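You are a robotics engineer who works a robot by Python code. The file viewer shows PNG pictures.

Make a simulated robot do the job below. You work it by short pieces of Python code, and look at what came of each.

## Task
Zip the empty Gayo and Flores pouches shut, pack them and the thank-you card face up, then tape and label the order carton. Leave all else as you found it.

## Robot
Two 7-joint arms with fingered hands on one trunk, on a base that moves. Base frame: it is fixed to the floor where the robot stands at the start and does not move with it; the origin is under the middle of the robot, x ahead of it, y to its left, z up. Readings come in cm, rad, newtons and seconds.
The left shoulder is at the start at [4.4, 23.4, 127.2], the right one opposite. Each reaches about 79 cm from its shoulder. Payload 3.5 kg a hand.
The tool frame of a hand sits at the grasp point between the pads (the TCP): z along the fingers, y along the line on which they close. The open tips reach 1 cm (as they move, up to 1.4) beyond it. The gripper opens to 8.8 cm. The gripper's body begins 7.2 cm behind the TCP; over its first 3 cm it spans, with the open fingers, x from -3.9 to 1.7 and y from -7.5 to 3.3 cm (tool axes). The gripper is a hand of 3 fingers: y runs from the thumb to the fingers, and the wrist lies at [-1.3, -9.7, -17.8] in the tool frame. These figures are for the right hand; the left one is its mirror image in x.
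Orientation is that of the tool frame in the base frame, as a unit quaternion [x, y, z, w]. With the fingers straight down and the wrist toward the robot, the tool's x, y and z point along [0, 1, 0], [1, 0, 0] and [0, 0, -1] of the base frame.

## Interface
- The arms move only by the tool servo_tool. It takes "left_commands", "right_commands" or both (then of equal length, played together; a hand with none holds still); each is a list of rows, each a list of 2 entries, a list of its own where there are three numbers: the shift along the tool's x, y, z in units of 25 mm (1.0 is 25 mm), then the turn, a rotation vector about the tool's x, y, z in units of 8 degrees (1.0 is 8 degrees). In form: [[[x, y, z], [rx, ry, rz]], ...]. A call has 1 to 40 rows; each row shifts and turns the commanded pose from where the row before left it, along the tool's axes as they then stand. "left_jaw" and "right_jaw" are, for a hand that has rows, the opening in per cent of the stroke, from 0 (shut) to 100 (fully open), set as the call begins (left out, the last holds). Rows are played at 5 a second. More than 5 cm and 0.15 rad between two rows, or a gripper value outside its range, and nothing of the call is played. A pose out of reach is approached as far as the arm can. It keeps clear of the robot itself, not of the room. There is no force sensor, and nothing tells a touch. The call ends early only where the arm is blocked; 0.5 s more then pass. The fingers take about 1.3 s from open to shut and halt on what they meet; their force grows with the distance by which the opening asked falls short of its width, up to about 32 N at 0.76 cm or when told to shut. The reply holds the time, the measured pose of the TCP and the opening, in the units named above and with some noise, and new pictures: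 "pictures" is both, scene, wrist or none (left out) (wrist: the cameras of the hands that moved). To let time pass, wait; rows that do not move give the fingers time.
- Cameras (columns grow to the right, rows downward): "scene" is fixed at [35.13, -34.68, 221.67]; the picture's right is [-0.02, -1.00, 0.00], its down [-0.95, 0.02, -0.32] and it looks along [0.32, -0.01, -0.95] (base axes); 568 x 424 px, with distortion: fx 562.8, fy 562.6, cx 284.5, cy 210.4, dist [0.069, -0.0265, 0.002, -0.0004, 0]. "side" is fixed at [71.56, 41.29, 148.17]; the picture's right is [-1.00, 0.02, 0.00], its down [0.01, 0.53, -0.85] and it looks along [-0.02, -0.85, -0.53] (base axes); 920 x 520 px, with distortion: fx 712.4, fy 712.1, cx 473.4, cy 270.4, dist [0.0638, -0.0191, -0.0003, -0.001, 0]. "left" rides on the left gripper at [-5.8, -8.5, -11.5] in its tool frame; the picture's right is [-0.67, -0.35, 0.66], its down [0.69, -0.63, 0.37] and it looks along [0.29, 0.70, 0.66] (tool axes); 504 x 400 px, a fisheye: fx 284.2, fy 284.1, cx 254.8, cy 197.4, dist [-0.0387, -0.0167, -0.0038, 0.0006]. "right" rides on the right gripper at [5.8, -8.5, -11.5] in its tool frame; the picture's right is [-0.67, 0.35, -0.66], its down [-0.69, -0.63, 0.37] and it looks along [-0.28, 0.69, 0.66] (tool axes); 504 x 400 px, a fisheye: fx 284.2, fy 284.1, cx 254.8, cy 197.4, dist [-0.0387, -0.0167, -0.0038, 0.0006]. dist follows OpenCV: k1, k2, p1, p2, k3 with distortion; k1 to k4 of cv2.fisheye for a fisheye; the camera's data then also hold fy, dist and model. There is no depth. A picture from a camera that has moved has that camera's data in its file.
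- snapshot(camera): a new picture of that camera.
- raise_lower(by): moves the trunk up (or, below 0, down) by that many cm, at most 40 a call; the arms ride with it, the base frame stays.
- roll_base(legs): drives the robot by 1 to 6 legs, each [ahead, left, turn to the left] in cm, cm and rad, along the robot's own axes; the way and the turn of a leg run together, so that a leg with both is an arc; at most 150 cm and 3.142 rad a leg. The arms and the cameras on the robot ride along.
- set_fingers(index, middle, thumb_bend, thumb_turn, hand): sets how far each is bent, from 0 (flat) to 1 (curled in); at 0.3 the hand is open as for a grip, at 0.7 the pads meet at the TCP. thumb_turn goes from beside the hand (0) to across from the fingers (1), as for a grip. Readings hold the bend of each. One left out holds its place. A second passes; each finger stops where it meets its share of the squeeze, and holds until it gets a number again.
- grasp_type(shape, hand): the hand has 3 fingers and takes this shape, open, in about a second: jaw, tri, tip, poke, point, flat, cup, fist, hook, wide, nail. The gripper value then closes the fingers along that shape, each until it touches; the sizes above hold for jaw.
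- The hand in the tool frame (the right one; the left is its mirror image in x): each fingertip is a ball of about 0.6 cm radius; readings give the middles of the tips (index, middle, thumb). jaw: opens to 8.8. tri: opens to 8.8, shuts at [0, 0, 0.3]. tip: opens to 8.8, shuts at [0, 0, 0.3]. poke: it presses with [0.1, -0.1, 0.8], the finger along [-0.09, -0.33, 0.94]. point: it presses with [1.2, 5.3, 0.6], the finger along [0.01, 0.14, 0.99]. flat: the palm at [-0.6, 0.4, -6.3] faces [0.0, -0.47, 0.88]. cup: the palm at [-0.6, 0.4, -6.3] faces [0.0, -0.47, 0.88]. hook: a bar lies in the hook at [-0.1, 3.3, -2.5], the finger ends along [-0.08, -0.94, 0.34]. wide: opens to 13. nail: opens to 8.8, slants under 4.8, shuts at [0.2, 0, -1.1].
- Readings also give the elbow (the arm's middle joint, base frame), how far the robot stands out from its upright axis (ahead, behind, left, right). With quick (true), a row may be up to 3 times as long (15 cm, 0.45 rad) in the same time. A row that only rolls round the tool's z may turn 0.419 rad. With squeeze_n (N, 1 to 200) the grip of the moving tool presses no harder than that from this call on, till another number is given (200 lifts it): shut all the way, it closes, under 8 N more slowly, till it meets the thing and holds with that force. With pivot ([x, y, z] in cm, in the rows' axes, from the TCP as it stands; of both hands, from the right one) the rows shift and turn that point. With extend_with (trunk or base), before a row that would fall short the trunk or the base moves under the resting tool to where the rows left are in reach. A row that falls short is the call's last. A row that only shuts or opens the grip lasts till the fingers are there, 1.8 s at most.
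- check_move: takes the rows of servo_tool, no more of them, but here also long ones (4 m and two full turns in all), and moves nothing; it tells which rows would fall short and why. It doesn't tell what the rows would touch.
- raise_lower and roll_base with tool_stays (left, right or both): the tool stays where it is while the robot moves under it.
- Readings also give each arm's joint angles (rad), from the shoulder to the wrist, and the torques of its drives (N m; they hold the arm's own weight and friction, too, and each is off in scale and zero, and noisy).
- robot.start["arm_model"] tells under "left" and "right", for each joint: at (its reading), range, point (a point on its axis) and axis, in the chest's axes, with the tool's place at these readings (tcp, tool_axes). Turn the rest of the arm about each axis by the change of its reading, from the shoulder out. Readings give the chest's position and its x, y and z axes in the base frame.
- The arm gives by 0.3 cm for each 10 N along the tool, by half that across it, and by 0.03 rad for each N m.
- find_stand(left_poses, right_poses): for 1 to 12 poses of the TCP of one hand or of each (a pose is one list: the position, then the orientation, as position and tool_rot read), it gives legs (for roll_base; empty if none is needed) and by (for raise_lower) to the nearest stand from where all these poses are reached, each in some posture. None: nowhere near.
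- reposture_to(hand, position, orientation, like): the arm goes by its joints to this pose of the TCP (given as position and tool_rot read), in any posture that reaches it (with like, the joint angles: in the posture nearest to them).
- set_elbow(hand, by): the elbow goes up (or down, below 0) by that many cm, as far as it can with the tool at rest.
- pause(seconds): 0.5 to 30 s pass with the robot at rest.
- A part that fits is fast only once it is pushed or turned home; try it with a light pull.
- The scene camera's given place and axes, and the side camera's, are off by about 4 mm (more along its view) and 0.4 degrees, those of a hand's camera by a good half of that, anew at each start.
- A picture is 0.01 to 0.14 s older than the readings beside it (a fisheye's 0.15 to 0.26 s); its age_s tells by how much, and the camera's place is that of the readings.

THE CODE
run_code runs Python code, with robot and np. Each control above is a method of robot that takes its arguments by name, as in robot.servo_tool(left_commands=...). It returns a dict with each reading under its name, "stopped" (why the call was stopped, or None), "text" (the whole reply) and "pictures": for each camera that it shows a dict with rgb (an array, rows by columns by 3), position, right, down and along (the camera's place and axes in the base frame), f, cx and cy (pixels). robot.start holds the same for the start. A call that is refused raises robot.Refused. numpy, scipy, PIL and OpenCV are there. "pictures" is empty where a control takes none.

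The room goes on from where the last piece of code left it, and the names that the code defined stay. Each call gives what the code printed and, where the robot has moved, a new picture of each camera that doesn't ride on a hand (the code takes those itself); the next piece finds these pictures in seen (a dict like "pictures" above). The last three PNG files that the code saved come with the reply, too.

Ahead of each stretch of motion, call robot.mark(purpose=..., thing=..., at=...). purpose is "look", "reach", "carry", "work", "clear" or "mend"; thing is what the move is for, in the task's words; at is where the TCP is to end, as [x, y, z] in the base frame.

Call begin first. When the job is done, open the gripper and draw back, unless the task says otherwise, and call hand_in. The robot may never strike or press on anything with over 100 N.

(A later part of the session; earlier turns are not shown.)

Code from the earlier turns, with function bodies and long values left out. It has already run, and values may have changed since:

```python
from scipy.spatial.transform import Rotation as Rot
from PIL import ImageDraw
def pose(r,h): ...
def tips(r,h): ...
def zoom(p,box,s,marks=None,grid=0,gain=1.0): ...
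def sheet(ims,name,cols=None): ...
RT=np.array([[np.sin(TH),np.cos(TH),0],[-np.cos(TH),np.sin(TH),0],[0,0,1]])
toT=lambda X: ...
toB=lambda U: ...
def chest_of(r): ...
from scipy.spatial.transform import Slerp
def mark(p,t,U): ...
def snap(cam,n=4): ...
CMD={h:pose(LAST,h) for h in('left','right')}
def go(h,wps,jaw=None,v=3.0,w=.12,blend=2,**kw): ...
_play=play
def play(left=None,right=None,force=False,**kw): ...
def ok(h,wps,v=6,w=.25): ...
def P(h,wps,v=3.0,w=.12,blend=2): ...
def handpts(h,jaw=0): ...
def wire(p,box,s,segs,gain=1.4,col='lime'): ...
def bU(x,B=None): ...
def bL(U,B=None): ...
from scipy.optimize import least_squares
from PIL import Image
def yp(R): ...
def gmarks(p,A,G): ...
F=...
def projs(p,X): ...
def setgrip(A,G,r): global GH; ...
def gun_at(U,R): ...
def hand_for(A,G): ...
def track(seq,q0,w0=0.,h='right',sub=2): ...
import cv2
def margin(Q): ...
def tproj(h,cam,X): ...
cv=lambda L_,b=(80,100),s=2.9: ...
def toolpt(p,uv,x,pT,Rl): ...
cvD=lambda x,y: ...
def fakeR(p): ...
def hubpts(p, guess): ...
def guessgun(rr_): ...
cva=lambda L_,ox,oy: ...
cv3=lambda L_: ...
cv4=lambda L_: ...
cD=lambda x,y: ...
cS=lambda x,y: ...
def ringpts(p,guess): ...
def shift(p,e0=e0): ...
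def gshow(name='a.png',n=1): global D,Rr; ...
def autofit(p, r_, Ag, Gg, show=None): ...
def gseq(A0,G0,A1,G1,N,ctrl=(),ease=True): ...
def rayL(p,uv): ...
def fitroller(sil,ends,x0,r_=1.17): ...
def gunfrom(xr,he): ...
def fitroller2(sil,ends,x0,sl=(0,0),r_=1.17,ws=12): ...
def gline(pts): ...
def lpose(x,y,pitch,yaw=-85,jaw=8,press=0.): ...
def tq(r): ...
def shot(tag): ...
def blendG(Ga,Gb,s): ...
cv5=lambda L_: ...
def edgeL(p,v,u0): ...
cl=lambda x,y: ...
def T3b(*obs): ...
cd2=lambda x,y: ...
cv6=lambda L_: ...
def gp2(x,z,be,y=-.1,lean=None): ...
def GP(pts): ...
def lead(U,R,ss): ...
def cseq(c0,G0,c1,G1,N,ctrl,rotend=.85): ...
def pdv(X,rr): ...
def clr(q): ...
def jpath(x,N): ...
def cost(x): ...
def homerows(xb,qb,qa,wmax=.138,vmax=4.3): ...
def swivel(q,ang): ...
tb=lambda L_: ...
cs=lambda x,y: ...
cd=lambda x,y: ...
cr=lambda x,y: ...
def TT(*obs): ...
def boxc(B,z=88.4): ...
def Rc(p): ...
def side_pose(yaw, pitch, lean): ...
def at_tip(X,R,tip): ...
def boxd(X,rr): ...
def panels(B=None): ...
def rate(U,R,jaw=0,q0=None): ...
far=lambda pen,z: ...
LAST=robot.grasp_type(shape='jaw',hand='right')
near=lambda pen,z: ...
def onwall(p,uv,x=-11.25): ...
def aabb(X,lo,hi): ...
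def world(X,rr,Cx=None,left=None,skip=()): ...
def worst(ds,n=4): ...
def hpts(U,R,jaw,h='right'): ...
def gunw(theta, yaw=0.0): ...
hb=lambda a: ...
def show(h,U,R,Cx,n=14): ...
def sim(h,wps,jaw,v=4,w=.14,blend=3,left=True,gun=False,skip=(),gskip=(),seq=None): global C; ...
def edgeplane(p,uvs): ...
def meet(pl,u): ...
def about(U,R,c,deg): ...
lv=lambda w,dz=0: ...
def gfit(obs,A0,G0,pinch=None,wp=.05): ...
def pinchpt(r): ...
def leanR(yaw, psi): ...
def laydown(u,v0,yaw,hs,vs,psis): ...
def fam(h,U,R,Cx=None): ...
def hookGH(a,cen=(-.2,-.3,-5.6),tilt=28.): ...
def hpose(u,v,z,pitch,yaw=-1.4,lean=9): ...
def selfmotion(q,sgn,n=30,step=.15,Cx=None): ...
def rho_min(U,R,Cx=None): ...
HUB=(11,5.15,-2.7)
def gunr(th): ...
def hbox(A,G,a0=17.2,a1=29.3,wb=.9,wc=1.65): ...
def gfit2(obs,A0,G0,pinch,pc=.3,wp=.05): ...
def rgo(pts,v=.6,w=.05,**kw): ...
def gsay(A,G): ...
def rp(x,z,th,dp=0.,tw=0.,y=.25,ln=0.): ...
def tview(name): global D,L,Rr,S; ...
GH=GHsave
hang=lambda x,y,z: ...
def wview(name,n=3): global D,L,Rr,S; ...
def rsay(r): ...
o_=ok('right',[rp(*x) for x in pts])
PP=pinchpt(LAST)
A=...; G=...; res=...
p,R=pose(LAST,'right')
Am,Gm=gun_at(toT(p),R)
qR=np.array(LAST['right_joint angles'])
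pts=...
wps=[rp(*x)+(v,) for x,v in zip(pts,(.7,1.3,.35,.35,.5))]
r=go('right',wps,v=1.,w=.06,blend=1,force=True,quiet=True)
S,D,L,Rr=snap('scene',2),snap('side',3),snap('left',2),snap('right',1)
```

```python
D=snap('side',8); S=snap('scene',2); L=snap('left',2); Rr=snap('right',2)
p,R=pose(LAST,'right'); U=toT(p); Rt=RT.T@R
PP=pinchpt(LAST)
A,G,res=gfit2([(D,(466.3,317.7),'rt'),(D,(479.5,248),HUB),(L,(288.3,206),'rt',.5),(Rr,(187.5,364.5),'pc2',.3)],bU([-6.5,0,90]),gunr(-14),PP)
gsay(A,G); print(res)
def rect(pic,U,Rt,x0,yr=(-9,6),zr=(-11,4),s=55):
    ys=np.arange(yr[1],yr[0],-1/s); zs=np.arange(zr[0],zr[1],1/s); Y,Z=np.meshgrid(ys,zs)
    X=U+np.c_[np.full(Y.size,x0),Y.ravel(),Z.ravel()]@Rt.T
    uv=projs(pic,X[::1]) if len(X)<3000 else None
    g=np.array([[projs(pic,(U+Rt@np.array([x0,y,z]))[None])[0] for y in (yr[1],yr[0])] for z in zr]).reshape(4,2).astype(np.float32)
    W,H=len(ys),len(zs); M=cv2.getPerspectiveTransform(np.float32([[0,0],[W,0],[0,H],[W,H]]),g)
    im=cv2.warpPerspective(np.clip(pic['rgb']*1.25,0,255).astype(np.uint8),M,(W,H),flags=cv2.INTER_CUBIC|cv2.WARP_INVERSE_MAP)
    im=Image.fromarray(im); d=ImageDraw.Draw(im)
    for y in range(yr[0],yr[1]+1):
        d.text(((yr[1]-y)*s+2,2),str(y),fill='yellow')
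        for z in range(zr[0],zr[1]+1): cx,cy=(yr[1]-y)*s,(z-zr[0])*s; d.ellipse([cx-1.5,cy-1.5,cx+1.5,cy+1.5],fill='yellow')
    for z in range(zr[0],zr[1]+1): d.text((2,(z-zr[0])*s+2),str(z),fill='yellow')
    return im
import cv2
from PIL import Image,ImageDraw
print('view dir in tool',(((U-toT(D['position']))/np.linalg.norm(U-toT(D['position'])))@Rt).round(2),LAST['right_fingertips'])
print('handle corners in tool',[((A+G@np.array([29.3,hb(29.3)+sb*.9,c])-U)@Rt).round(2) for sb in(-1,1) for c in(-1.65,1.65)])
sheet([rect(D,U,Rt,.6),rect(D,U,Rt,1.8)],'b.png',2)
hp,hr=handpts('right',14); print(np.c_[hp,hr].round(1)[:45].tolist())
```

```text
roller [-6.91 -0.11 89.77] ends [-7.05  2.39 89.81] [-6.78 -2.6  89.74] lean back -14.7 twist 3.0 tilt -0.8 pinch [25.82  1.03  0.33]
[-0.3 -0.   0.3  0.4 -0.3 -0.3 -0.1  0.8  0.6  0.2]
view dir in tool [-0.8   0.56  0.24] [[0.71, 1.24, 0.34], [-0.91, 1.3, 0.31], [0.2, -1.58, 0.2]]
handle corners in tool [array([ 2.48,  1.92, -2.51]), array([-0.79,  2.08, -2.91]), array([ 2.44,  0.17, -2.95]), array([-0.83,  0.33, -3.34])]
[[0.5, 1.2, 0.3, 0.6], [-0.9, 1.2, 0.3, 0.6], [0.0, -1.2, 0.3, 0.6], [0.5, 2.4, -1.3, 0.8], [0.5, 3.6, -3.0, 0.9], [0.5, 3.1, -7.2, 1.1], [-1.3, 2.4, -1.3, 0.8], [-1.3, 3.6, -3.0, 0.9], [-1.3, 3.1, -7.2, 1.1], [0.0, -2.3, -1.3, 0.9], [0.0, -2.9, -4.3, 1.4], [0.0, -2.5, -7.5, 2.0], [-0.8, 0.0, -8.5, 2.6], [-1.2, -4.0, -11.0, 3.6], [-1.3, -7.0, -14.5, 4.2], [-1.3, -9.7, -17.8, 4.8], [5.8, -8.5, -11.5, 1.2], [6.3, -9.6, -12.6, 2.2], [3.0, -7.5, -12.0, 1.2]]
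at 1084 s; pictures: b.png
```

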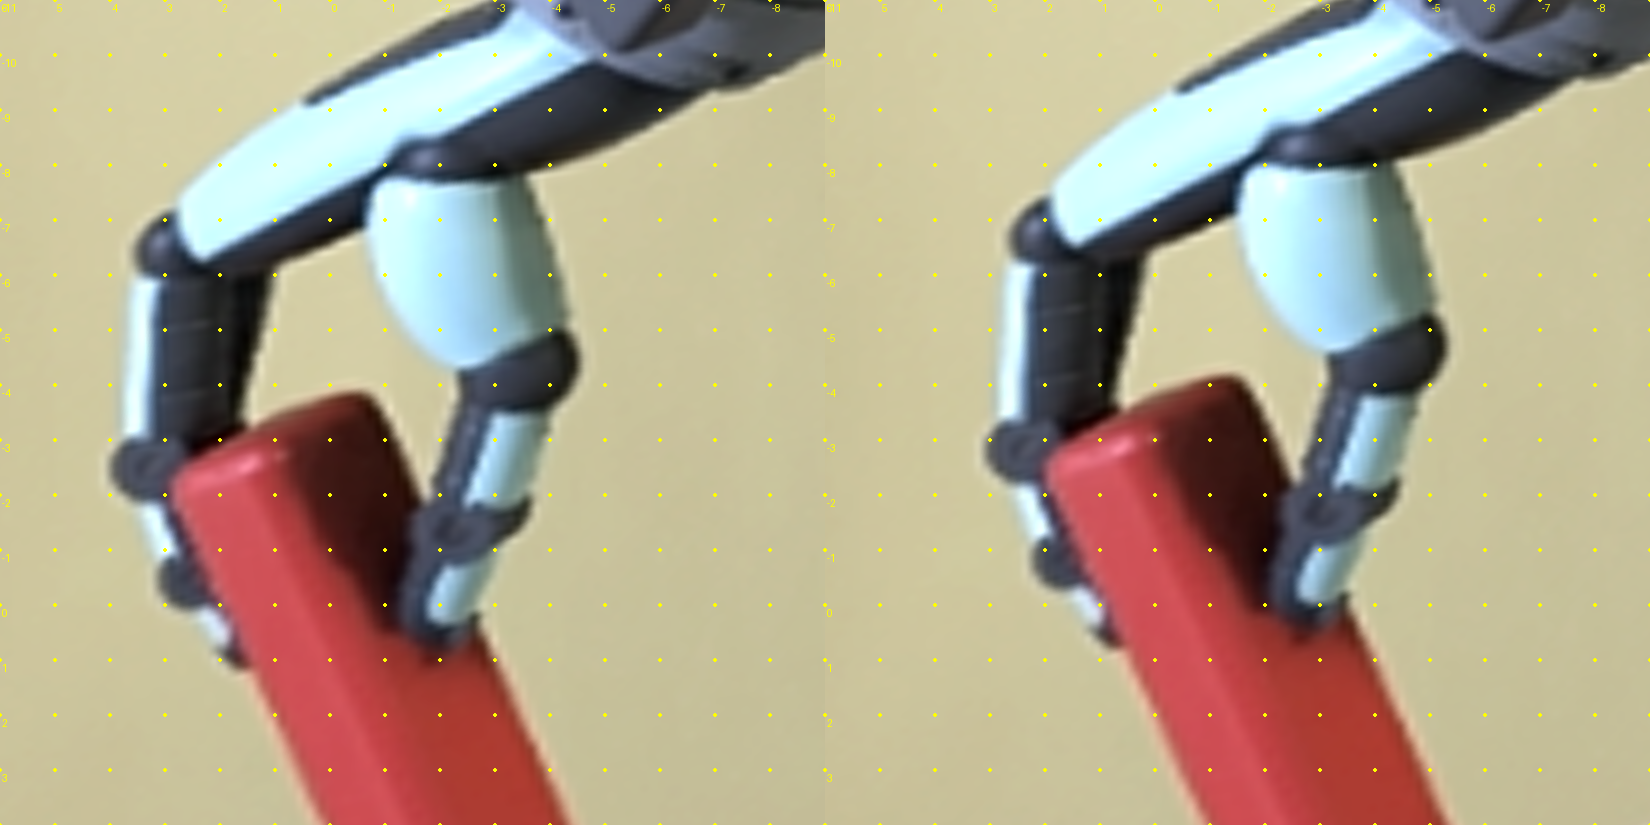

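```python
pts=[(-8.5,90.6,-8,5,0,0),(-14.3,90.4,8.6,0,0,0),(-14.0,86.5,8.6,0,0,0),(-12.45,83.5,10,3,0,0),(-12.45,81.6,10,3,0,0),(-12.45,80.95,10,3,0,0)]
wps=[rp(*x)+(v,) for x,v in zip(pts,(1.3,1.8,1.3,1.,.7,.3))]
for w_ in wps: print(bL(w_[0]).round(2),np.round(yp(w_[1]),1))
o_=ok('right',wps); print(o_)
if o_[0]:
    mark('mend','tape gun (take the handle deeper)',wps[-1][0])
    r=go('right',wps,v=1.5,w=.07,blend=2,force=True,quiet=True); rsay(r)
    wview('c.png',2)
```

```text
[ -5.47  -0.25 116.74] [-1.9 88.7]
[-18.84  -0.25 116.31] [-0.4 77. ]
[-18.54  -0.25 112.41] [-0.4 77. ]
[-17.63  -0.25 109.3 ] [ 0.1 72.5]
[-17.63  -0.25 107.4 ] [ 0.1 72.5]
[-17.63  -0.25 106.75] [ 0.1 72.5]
(True, [1, 4, 5, 6, 7, 8], 'every row is in reach')
t 1090.1 None off [ 0.07 -0.21 -0.07] rot [-0.03 -0.25 -0.14] tips [[0.6, 1.09, 0.28], [-0.81, 1.43, 0.3], [-0.26, -1.56, 0.21]] tq [11.01, 3.89, 5.32, -0.49, -0.59, -0.29, 0.01] Loff [-0.07 -0.11  0.64]
at 1090 s; pictures: scene, side, c.png
```

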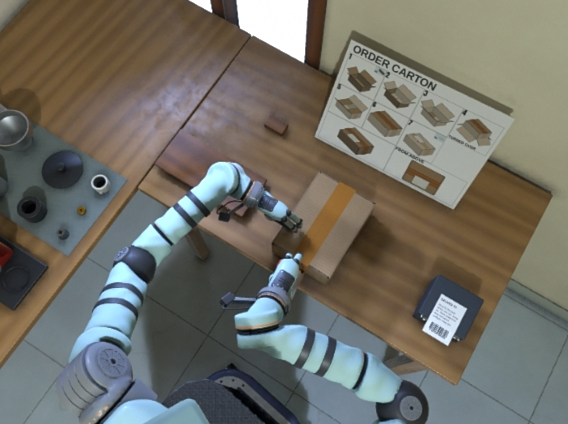

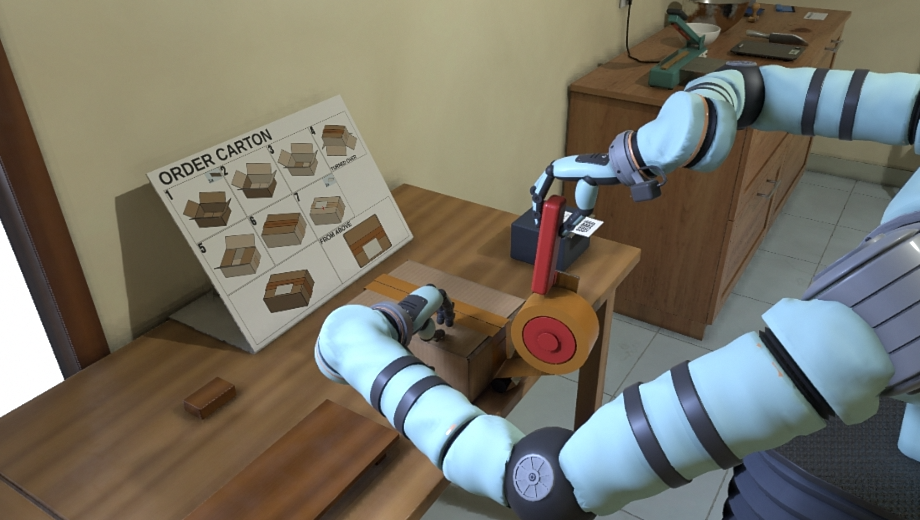

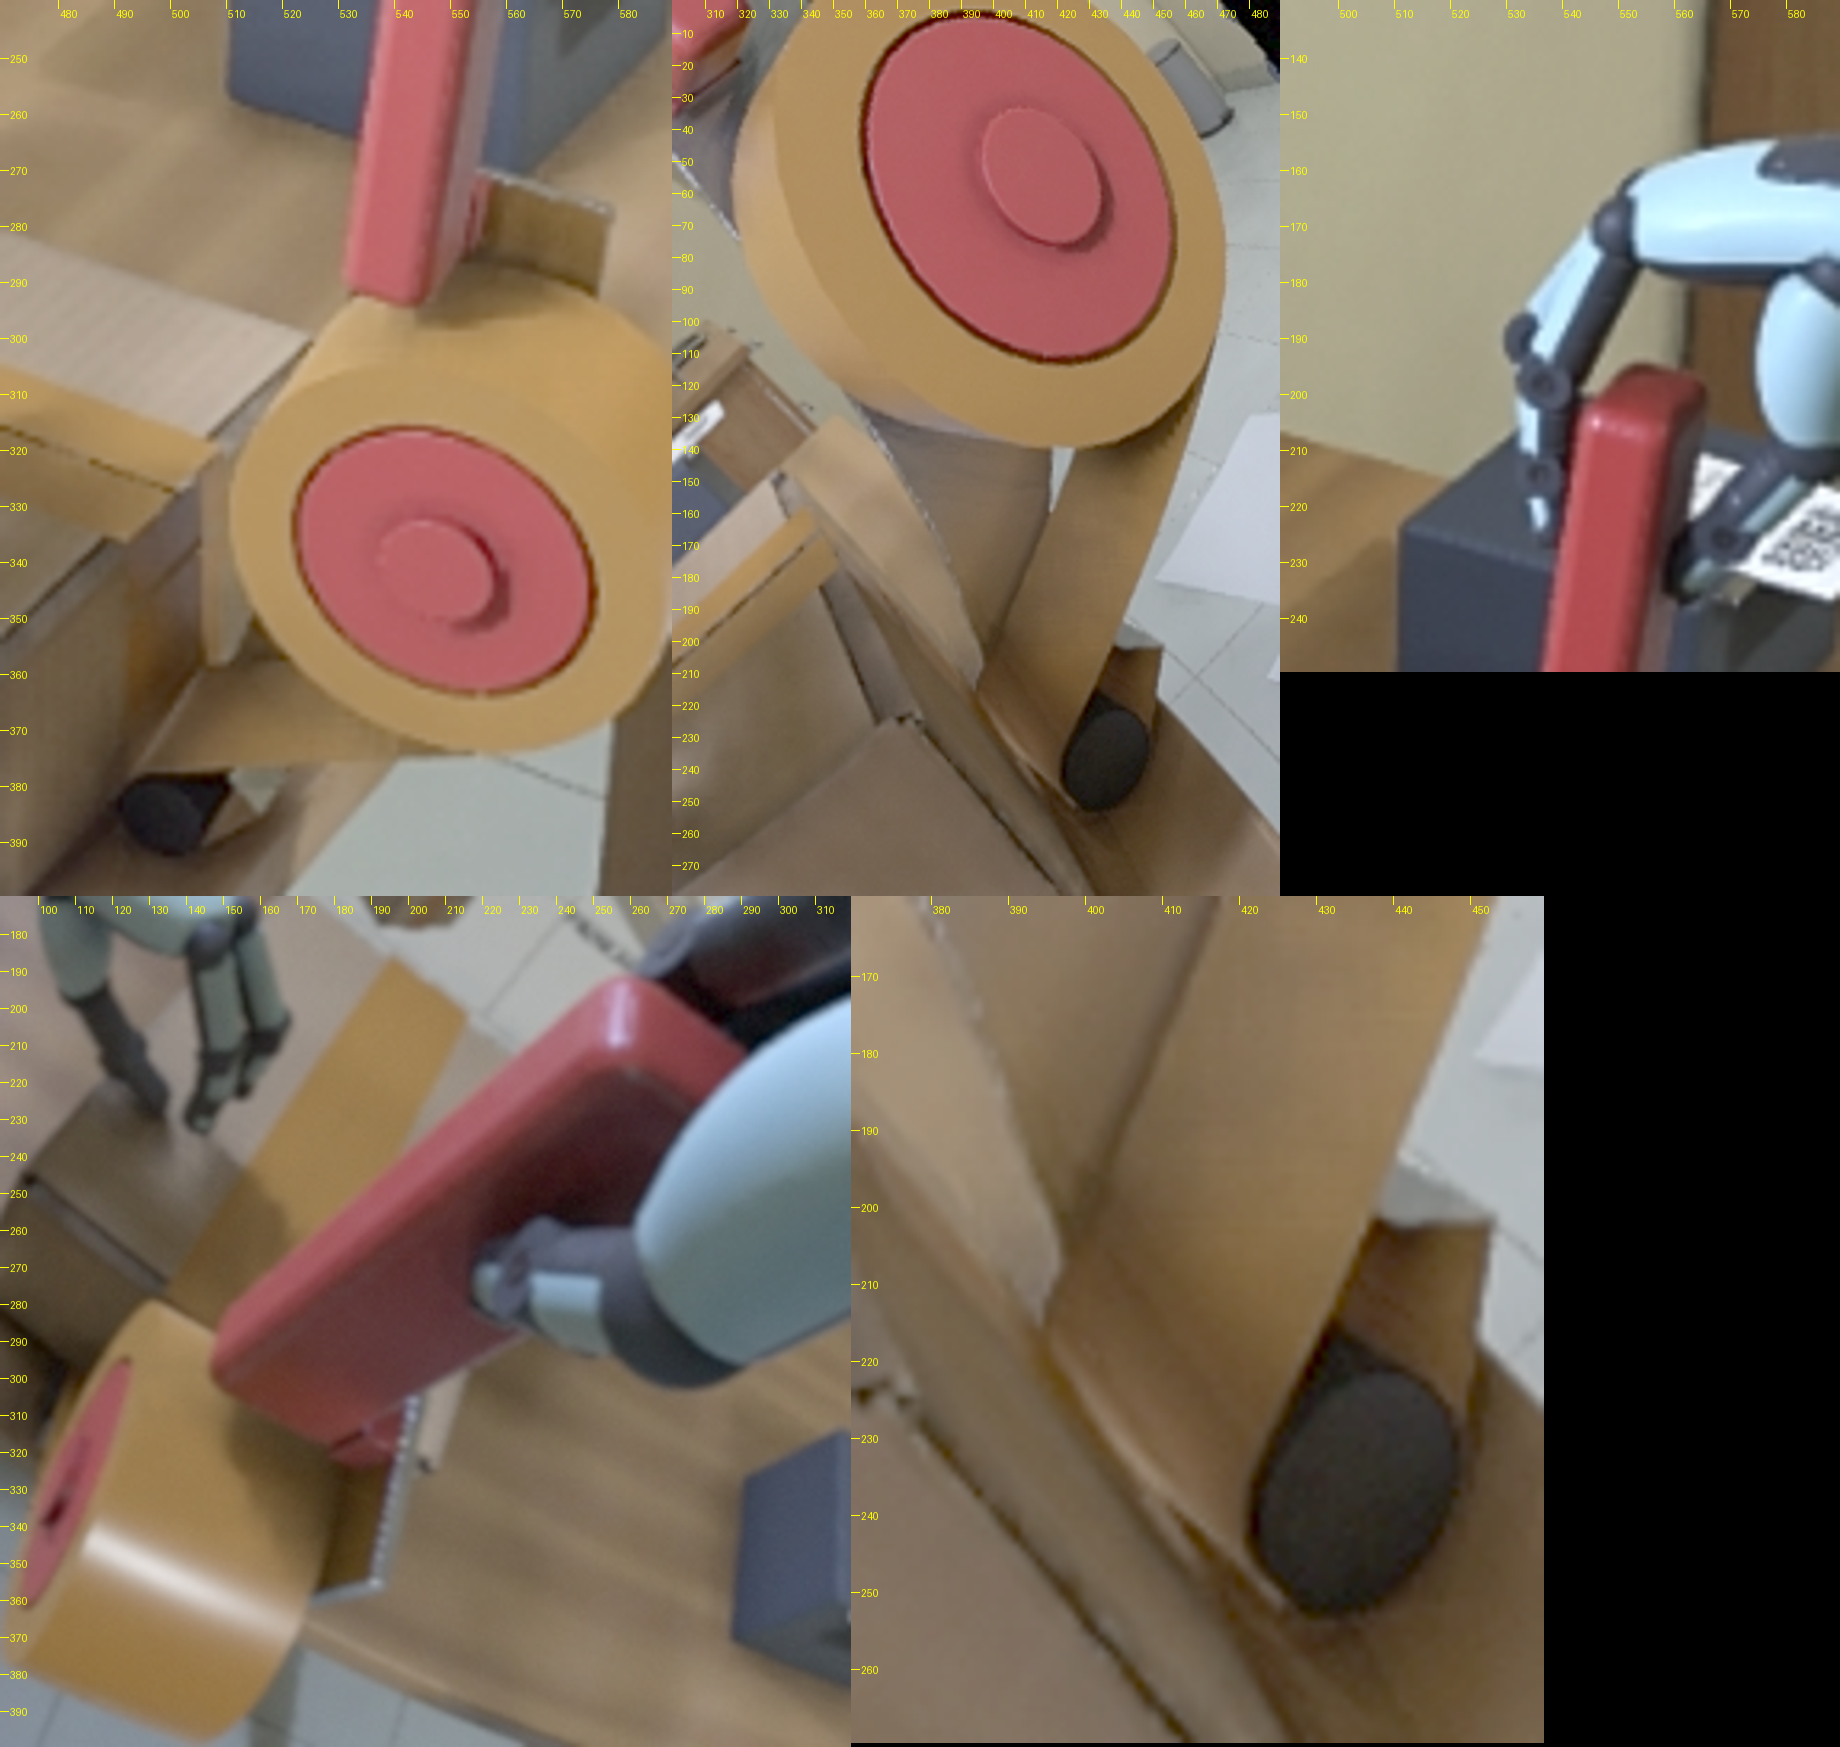

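```python
S,D,L,Rr=snap('scene',2),snap('side',4),snap('left',3),snap('right',3)
PP=pinchpt(LAST)
A,G,res=gfit2([(D,(498,385.5),'rt'),(D,(547.2,341.3),HUB),(D,(578.7,277.3),'pc2'),(L,(435,237),'rt',.5),(L,(415.5,54.5),HUB,.3),(Rr,(191,355),'pc2',.3)],bU([-12.45,.3,81.1]),gunr(10),PP)
gsay(A,G); print(res)
p,R=pose(LAST,'right'); U=toT(p); Rt=RT.T@R
print('gun axes in tool',(Rt.T@G).round(2).T.tolist(),'tips in gun',[((toT(t)-A)@G).round(2).tolist() for t in tips(LAST,'right')])
sheet([zoom(D,(480,180,610,400),4.2,marks=gmarks(D,A,G),grid=10,gain=1.5),zoom(L,(300,0,490,280),3.3,marks=gmarks(L,A,G),grid=20,gain=1.6),wire(Rr,(140,170,310,330),4.1,hbox(A,G),1.7),wire(D,(515,175,585,305),6.5,hbox(A,G),1.3),rect(D,U,Rt,.6)],'a.png',3)
```

```text
roller [-12.77   0.99  81.12] ends [-13.17   3.46  81.15] [-12.36  -1.48  81.09] lean back 9.4 twist 9.3 tilt -0.7 pinch [25.8   1.02  0.32]
[-0.1 -0.7  0.4 -0.1 -0.4  0.8  0.3  0.3  0.  -0.7  0.5  0.8  0.5  0.1]
gun axes in tool [[0.08, 0.14, -0.99], [-0.15, -0.98, -0.15], [-0.98, 0.16, -0.06]] tips in gun [[26.01, -0.32, -0.25], [25.92, -0.44, 1.19], [25.64, 2.41, 0.17]]
at 1090 s; pictures: a.png
```

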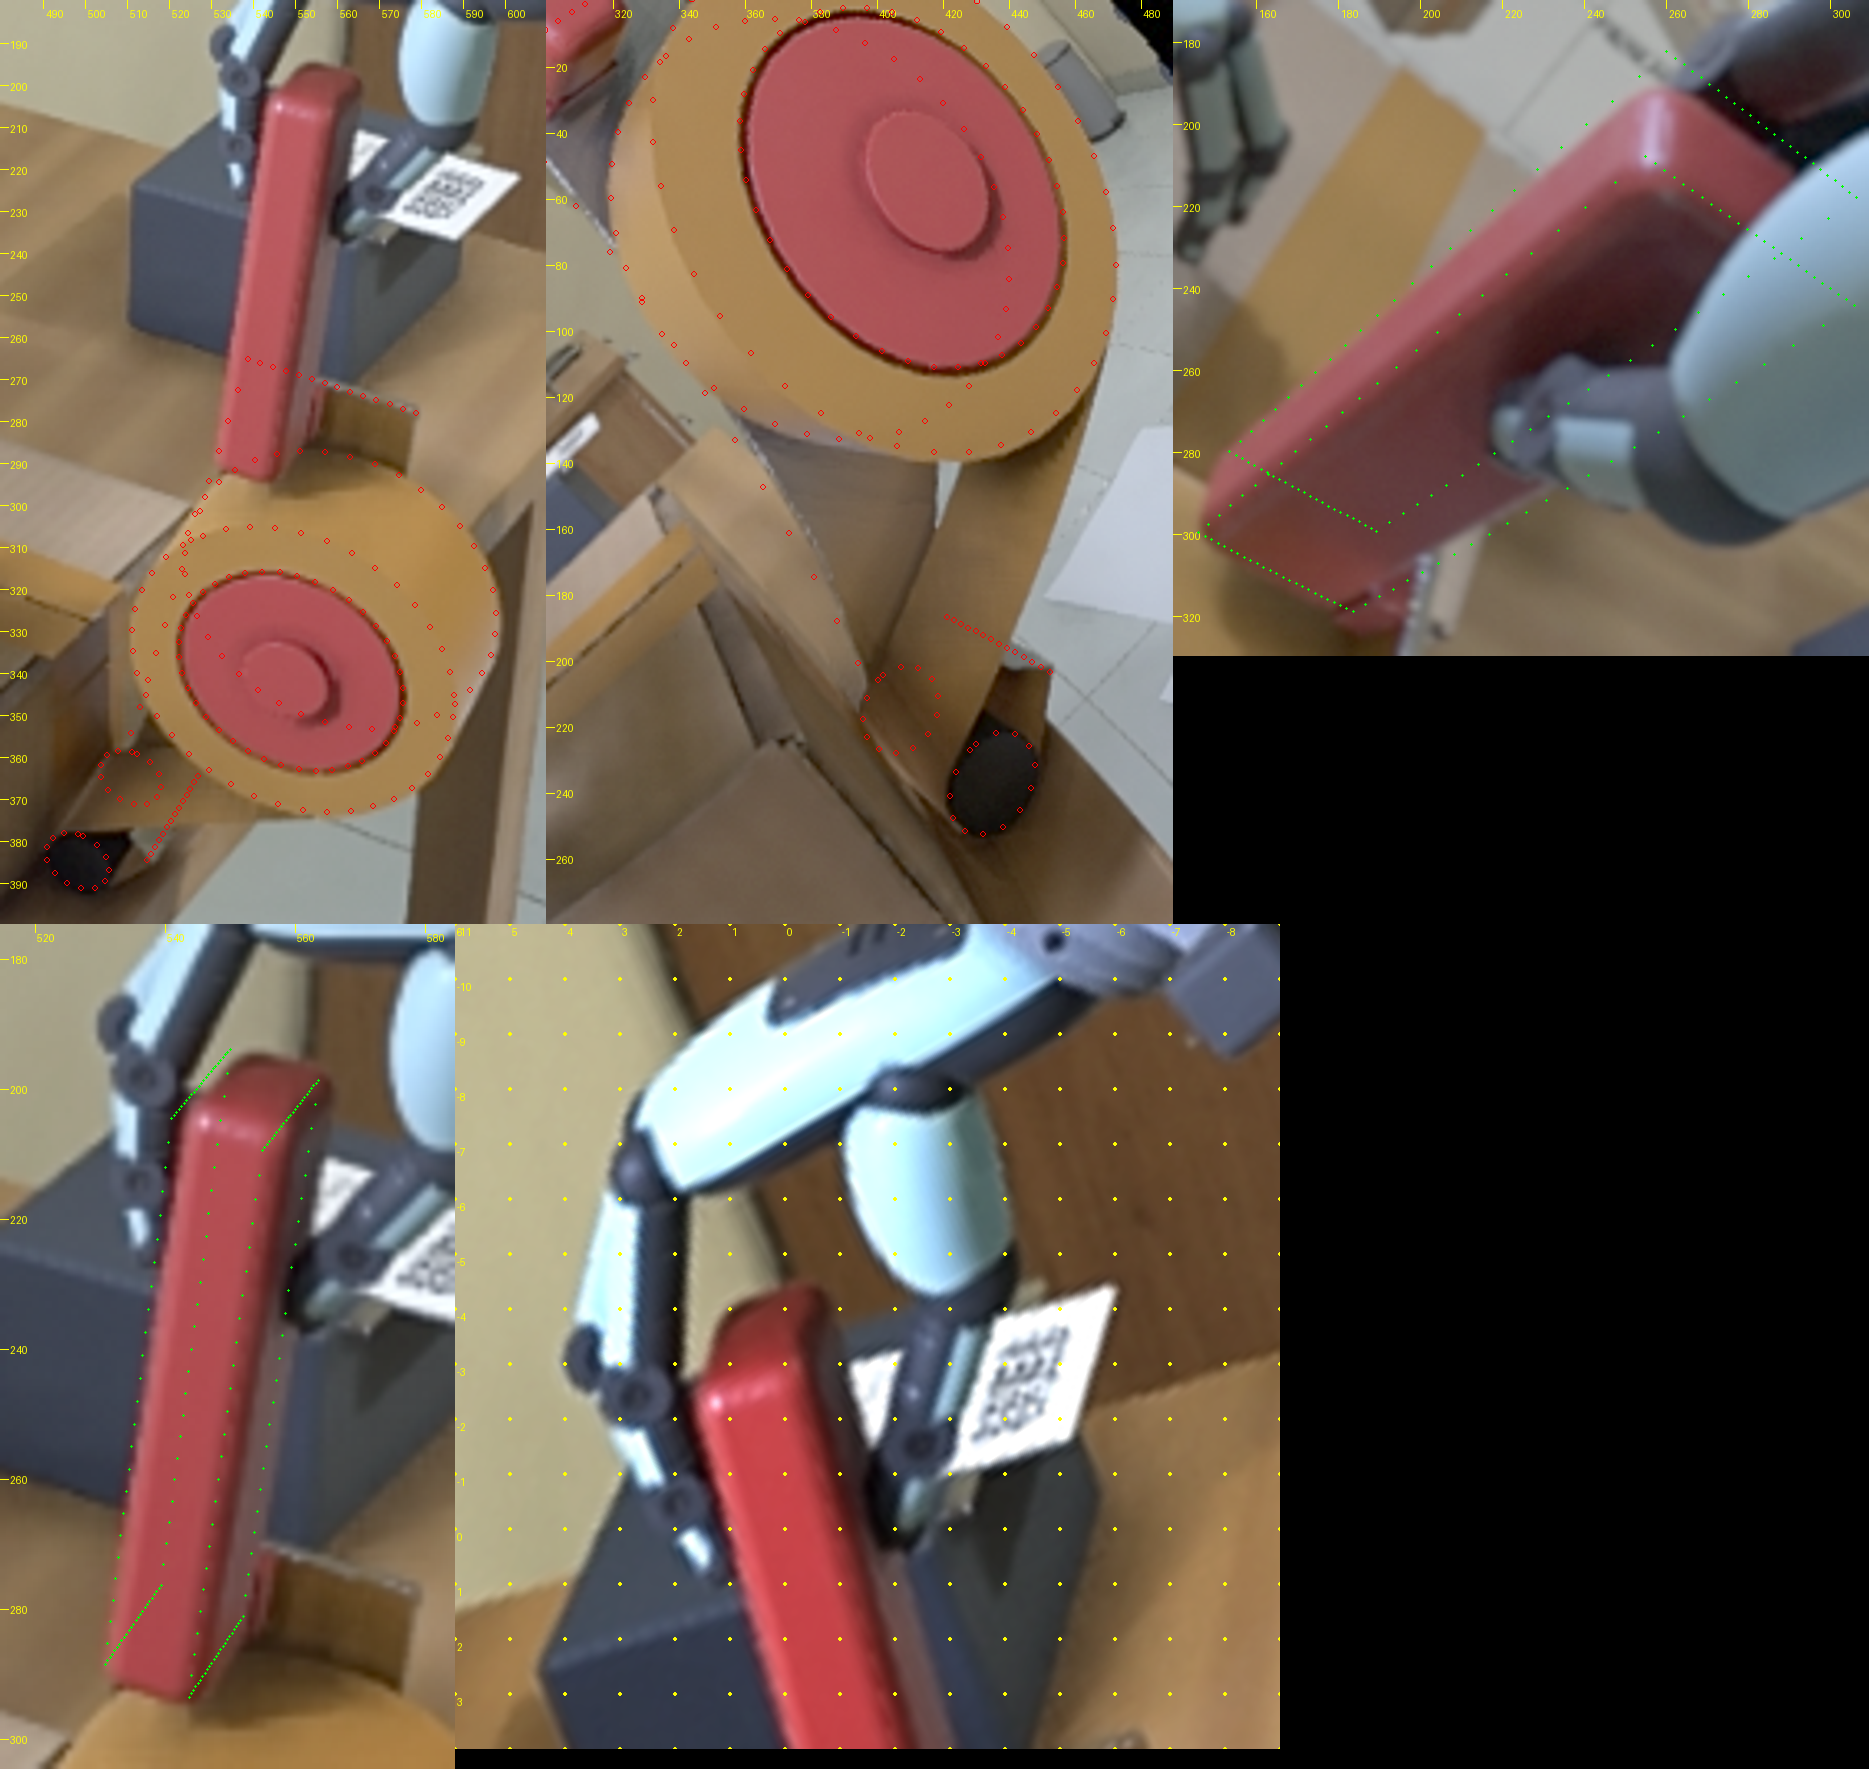

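```python
PIN=np.array([-.15,-.15,.28])
def deepGH(a=23.5,c=-.12,t=3.7):
    s,k=np.sin(np.radians(t)),np.cos(np.radians(t)); M_=np.array([[0,s,-k],[0,-k,-s],[-1,0,0.]]).T
    return PIN-M_@np.array([a,hb(a),c]),M_
GHold=GH; GH=deepGH(); Ud,Rd=hand_for(A,G); OFF=(p-CMD['right'][0])@RT
Ud=Ud-OFF*.7
print(bL(toT(CMD['right'][0])).round(2),bL(Ud).round(2),np.round(yp(Rd),1),np.degrees(Rot.from_matrix(Rd@CMD['right'][1].T).as_rotvec()@RT).round(1))
sl=Slerp([0,1],Rot.from_matrix([CMD['right'][1],Rd])); p0=CMD['right'][0]
ps=[CMD['right']]*2+[(p0+(toB(Ud)-p0)*s,sl(s).as_matrix()) for s in (.12,.32,.55,.77,.93,1)]
t=_play(right=ps,check=True); print(t[:100])
if 'every row' in t:
    mark('mend','tape gun (take the handle deeper)',Ud)
    r=play(right=ps,rj=27,force=True,quiet=True); rsay(r)
    S,D,L,Rr=snap('scene',1),snap('side',3),snap('left',1),snap('right',1)
    p,R=pose(LAST,'right'); U=toT(p); Rt=RT.T@R
    sheet([zoom(D,(480,180,610,400),4.2,marks=gmarks(D,A,G),grid=10,gain=1.5),zoom(L,(300,0,490,280),3.3,marks=gmarks(L,A,G),grid=20,gain=1.6),wire(Rr,(140,130,340,330),3.5,hbox(A,G),1.7),rect(D,U,Rt,.6)],'b.png',3)
```

```text
[-17.63  -0.25 106.75] [-17.57   0.23 104.44] [ 7.9 76.7] [-3.7 -6.7  8. ]
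every row is in reach
right fingertips at the last pose, as now bent (base frame): [[62.2, -36.0, 10
t 1092.8 None off [ 0.04 -0.22 -0.05] rot [-0.08 -0.19 -0.25] tips [[0.57, 1.44, 0.33], [-0.93, 1.48, 0.34], [-0.01, -1.8, 0.16]] tq [11.91, 3.87, 5.71, -0.1, -0.46, -0.29, 0.1] Loff [-0.05 -0.08  0.61]
at 1093 s; pictures: scene, side, b.png
```

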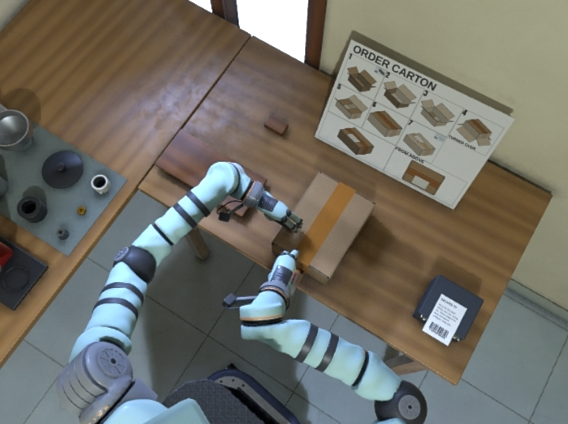

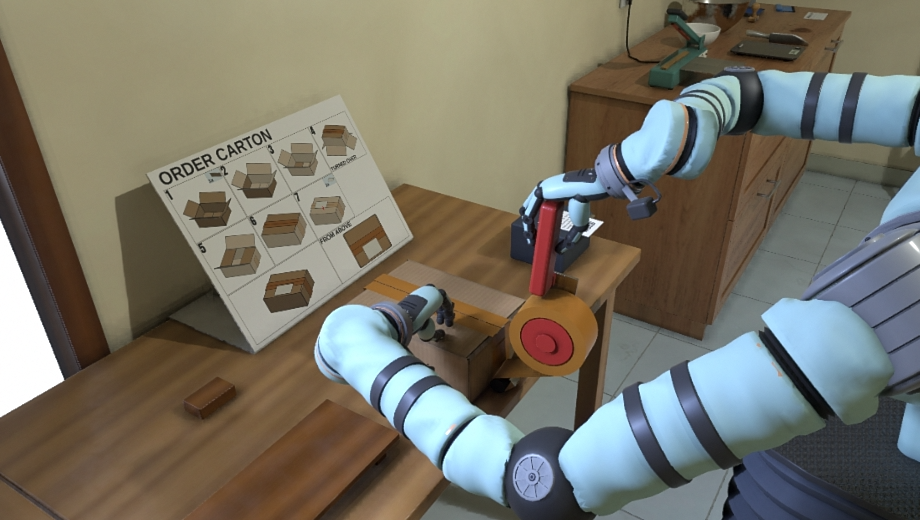

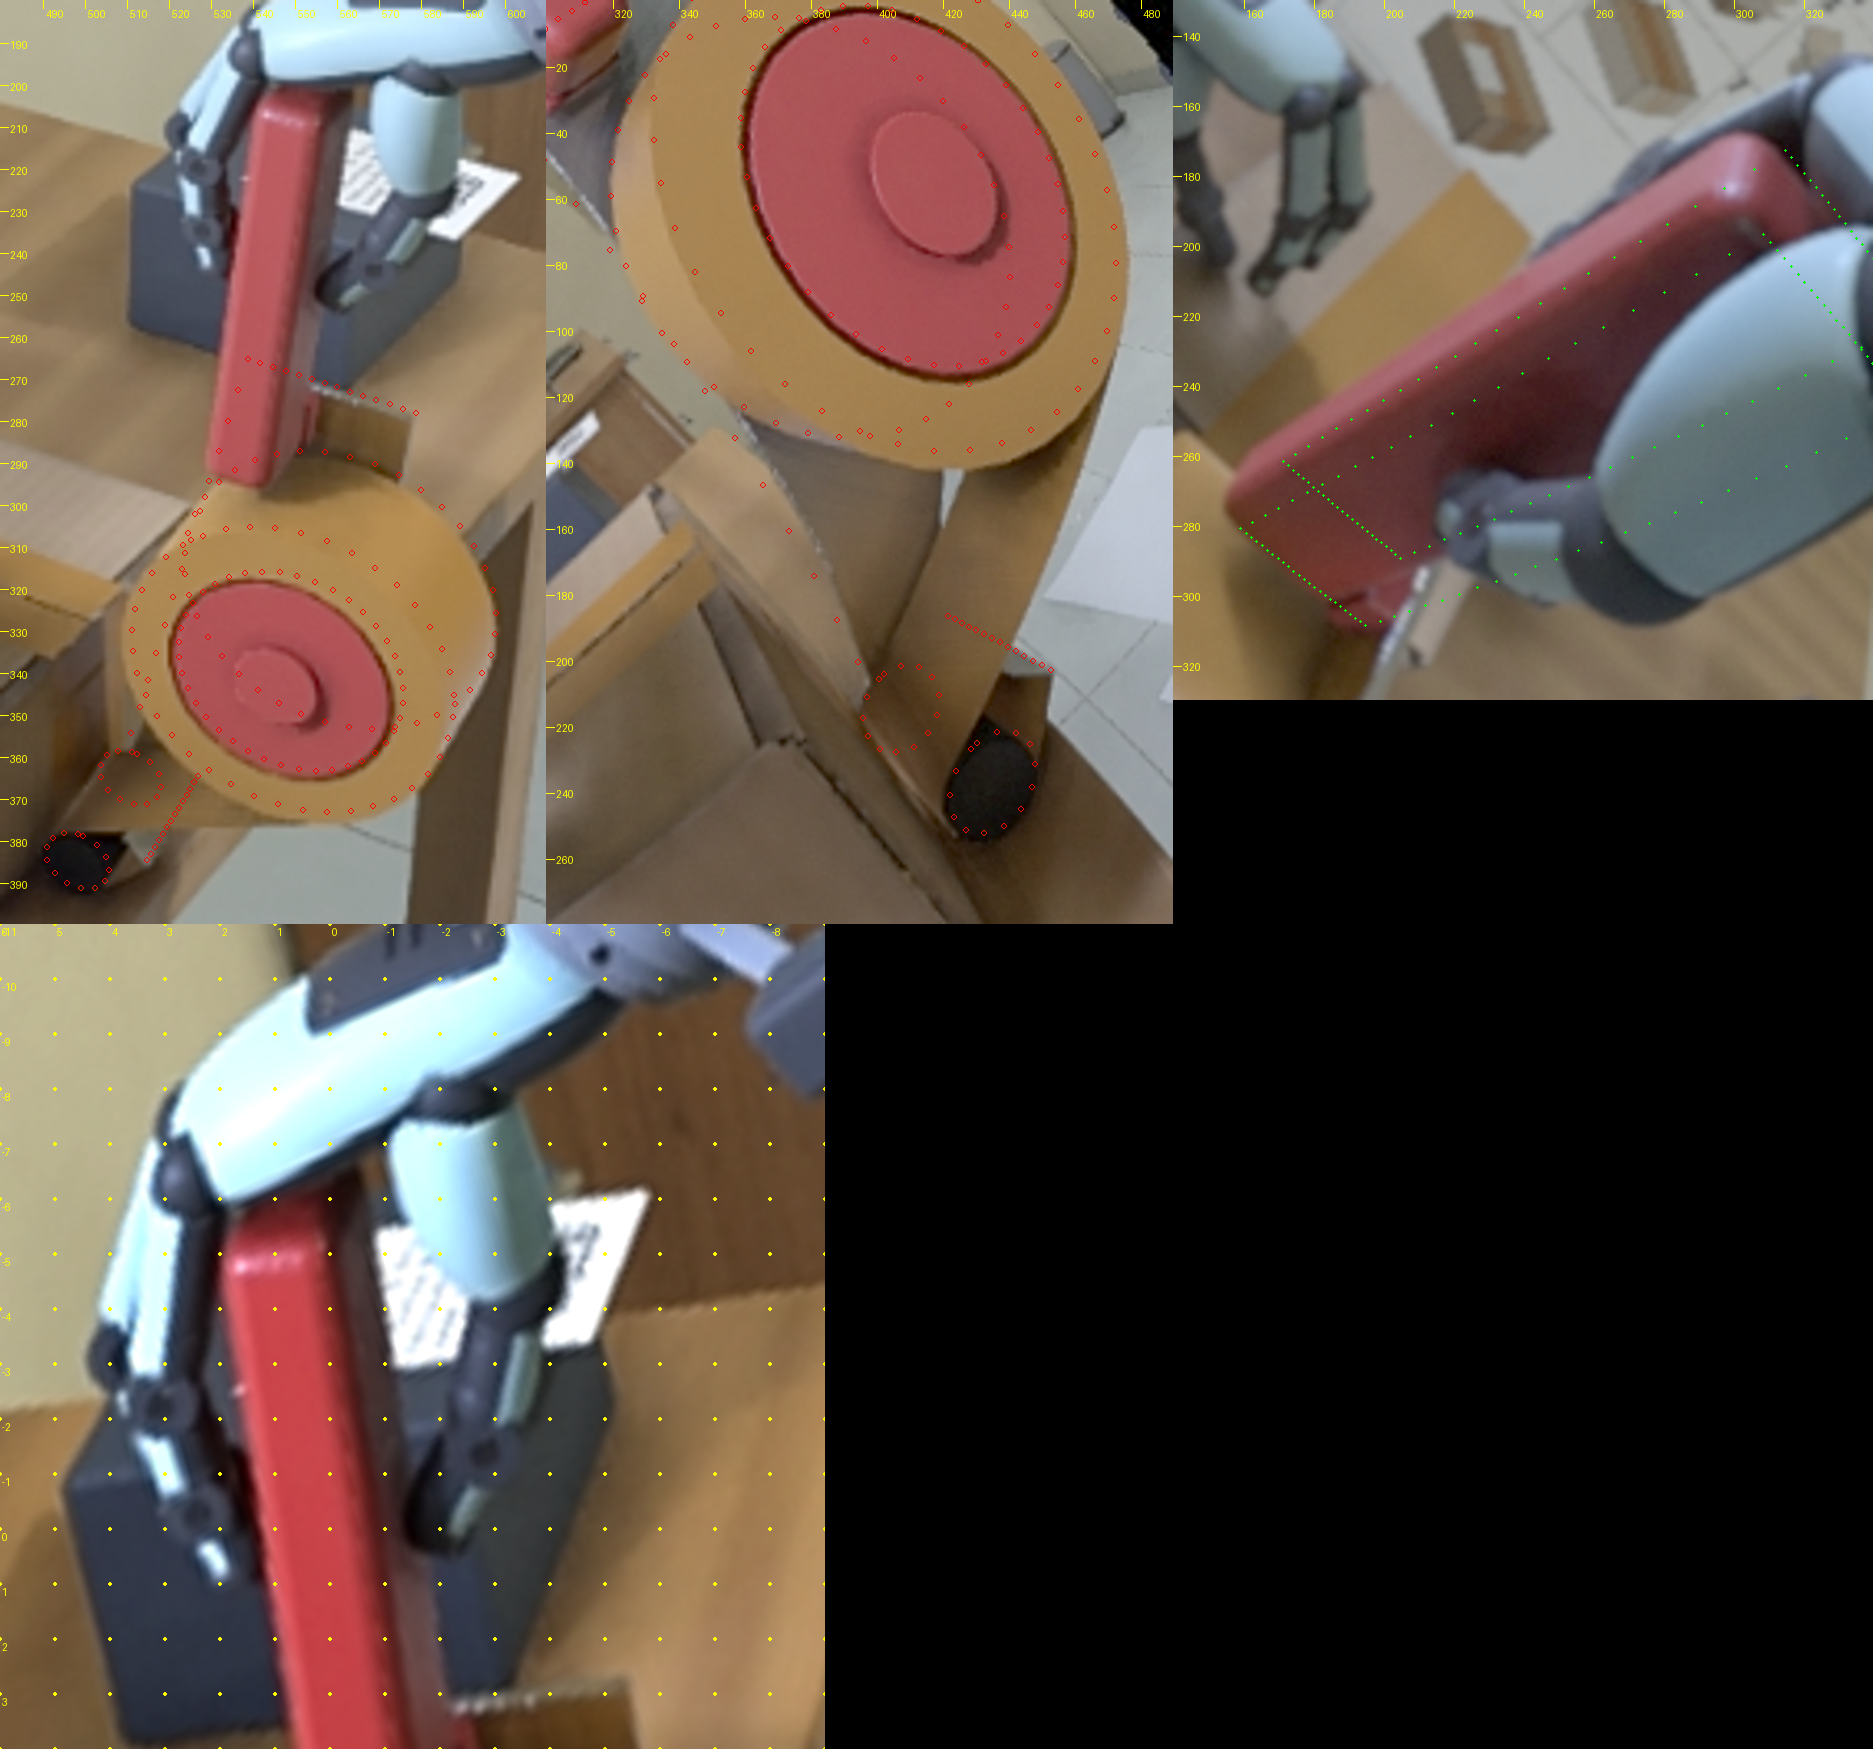

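```python
Rr=snap('right',5); D=snap('side',5); L=snap('left',3); S=snap('scene',4)
T_=[toT(t) for t in tips(LAST,'right')]
def gfit3(obs,A0,G0,pinch,wp=.05):
    def mk(x):
        G=Rot.from_rotvec(x[3:]/10).as_matrix()@G0; return A0+G0@[20,1,0]+x[:3]-G@[20,1,0],G
    def f(x):
        A,G=mk(x); o=[]
        for p,uv,k,*w in obs:
            X=np.array(F[k] if isinstance(k,str) else k,float); o+=list((w[0] if w else 1.)*(projs(p,A+np.atleast_2d(X)@G.T)[0]-uv))
        l=(pinch-A)@G; o+=[6*(l[1]-hb(l[0]))]
        return np.r_[o,wp*x]
    s=least_squares(f,np.zeros(6)); return mk(s.x)+(s.fun[:-6].round(1),)
A1,G1,res=gfit3([(D,(497.5,385.8),'rt'),(D,(545.2,343.3),HUB),(D,(576.7,279.3),'pc2'),(L,(434,238),'rt',.5),(L,(417.5,55.5),HUB,.3),(Rr,(198.5,326),'pc2',.0)],A,G,pinchpt(LAST))
gsay(A1,G1); print(res,[((t-A1)@G1).round(2).tolist() for t in T_])
im=wire(Rr,(145,150,335,340),5,hbox(A1,G1),1.8); 
sheet([im,zoom(Rr,(145,150,335,340),5,marks=projs(Rr,T_),gain=1.9,grid=10),zoom(Rr,(60,230,260,400),4.7,marks=gmarks(Rr,A1,G1),gain=1.7,grid=10),zoom(S,(255,235,325,305),11,gain=1.4,grid=5)],'a.png',2)
```

```text
roller [-12.66   0.92  81.06] ends [-13.03   3.39  81.02] [-12.3   -1.56  81.1 ] lean back 9.7 twist 8.5 tilt 1.0 pinch [23.61  1.32  0.44]
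[-0.2 -0.9  0.8 -0.2  0.1  0.7  0.4  0.6  0.3 -0.6 -0.   0.   0.9] [[23.64, -0.28, -0.23], [23.59, -0.33, 1.27], [23.59, 2.96, 0.37]]
at 1093 s; pictures: a.png
```

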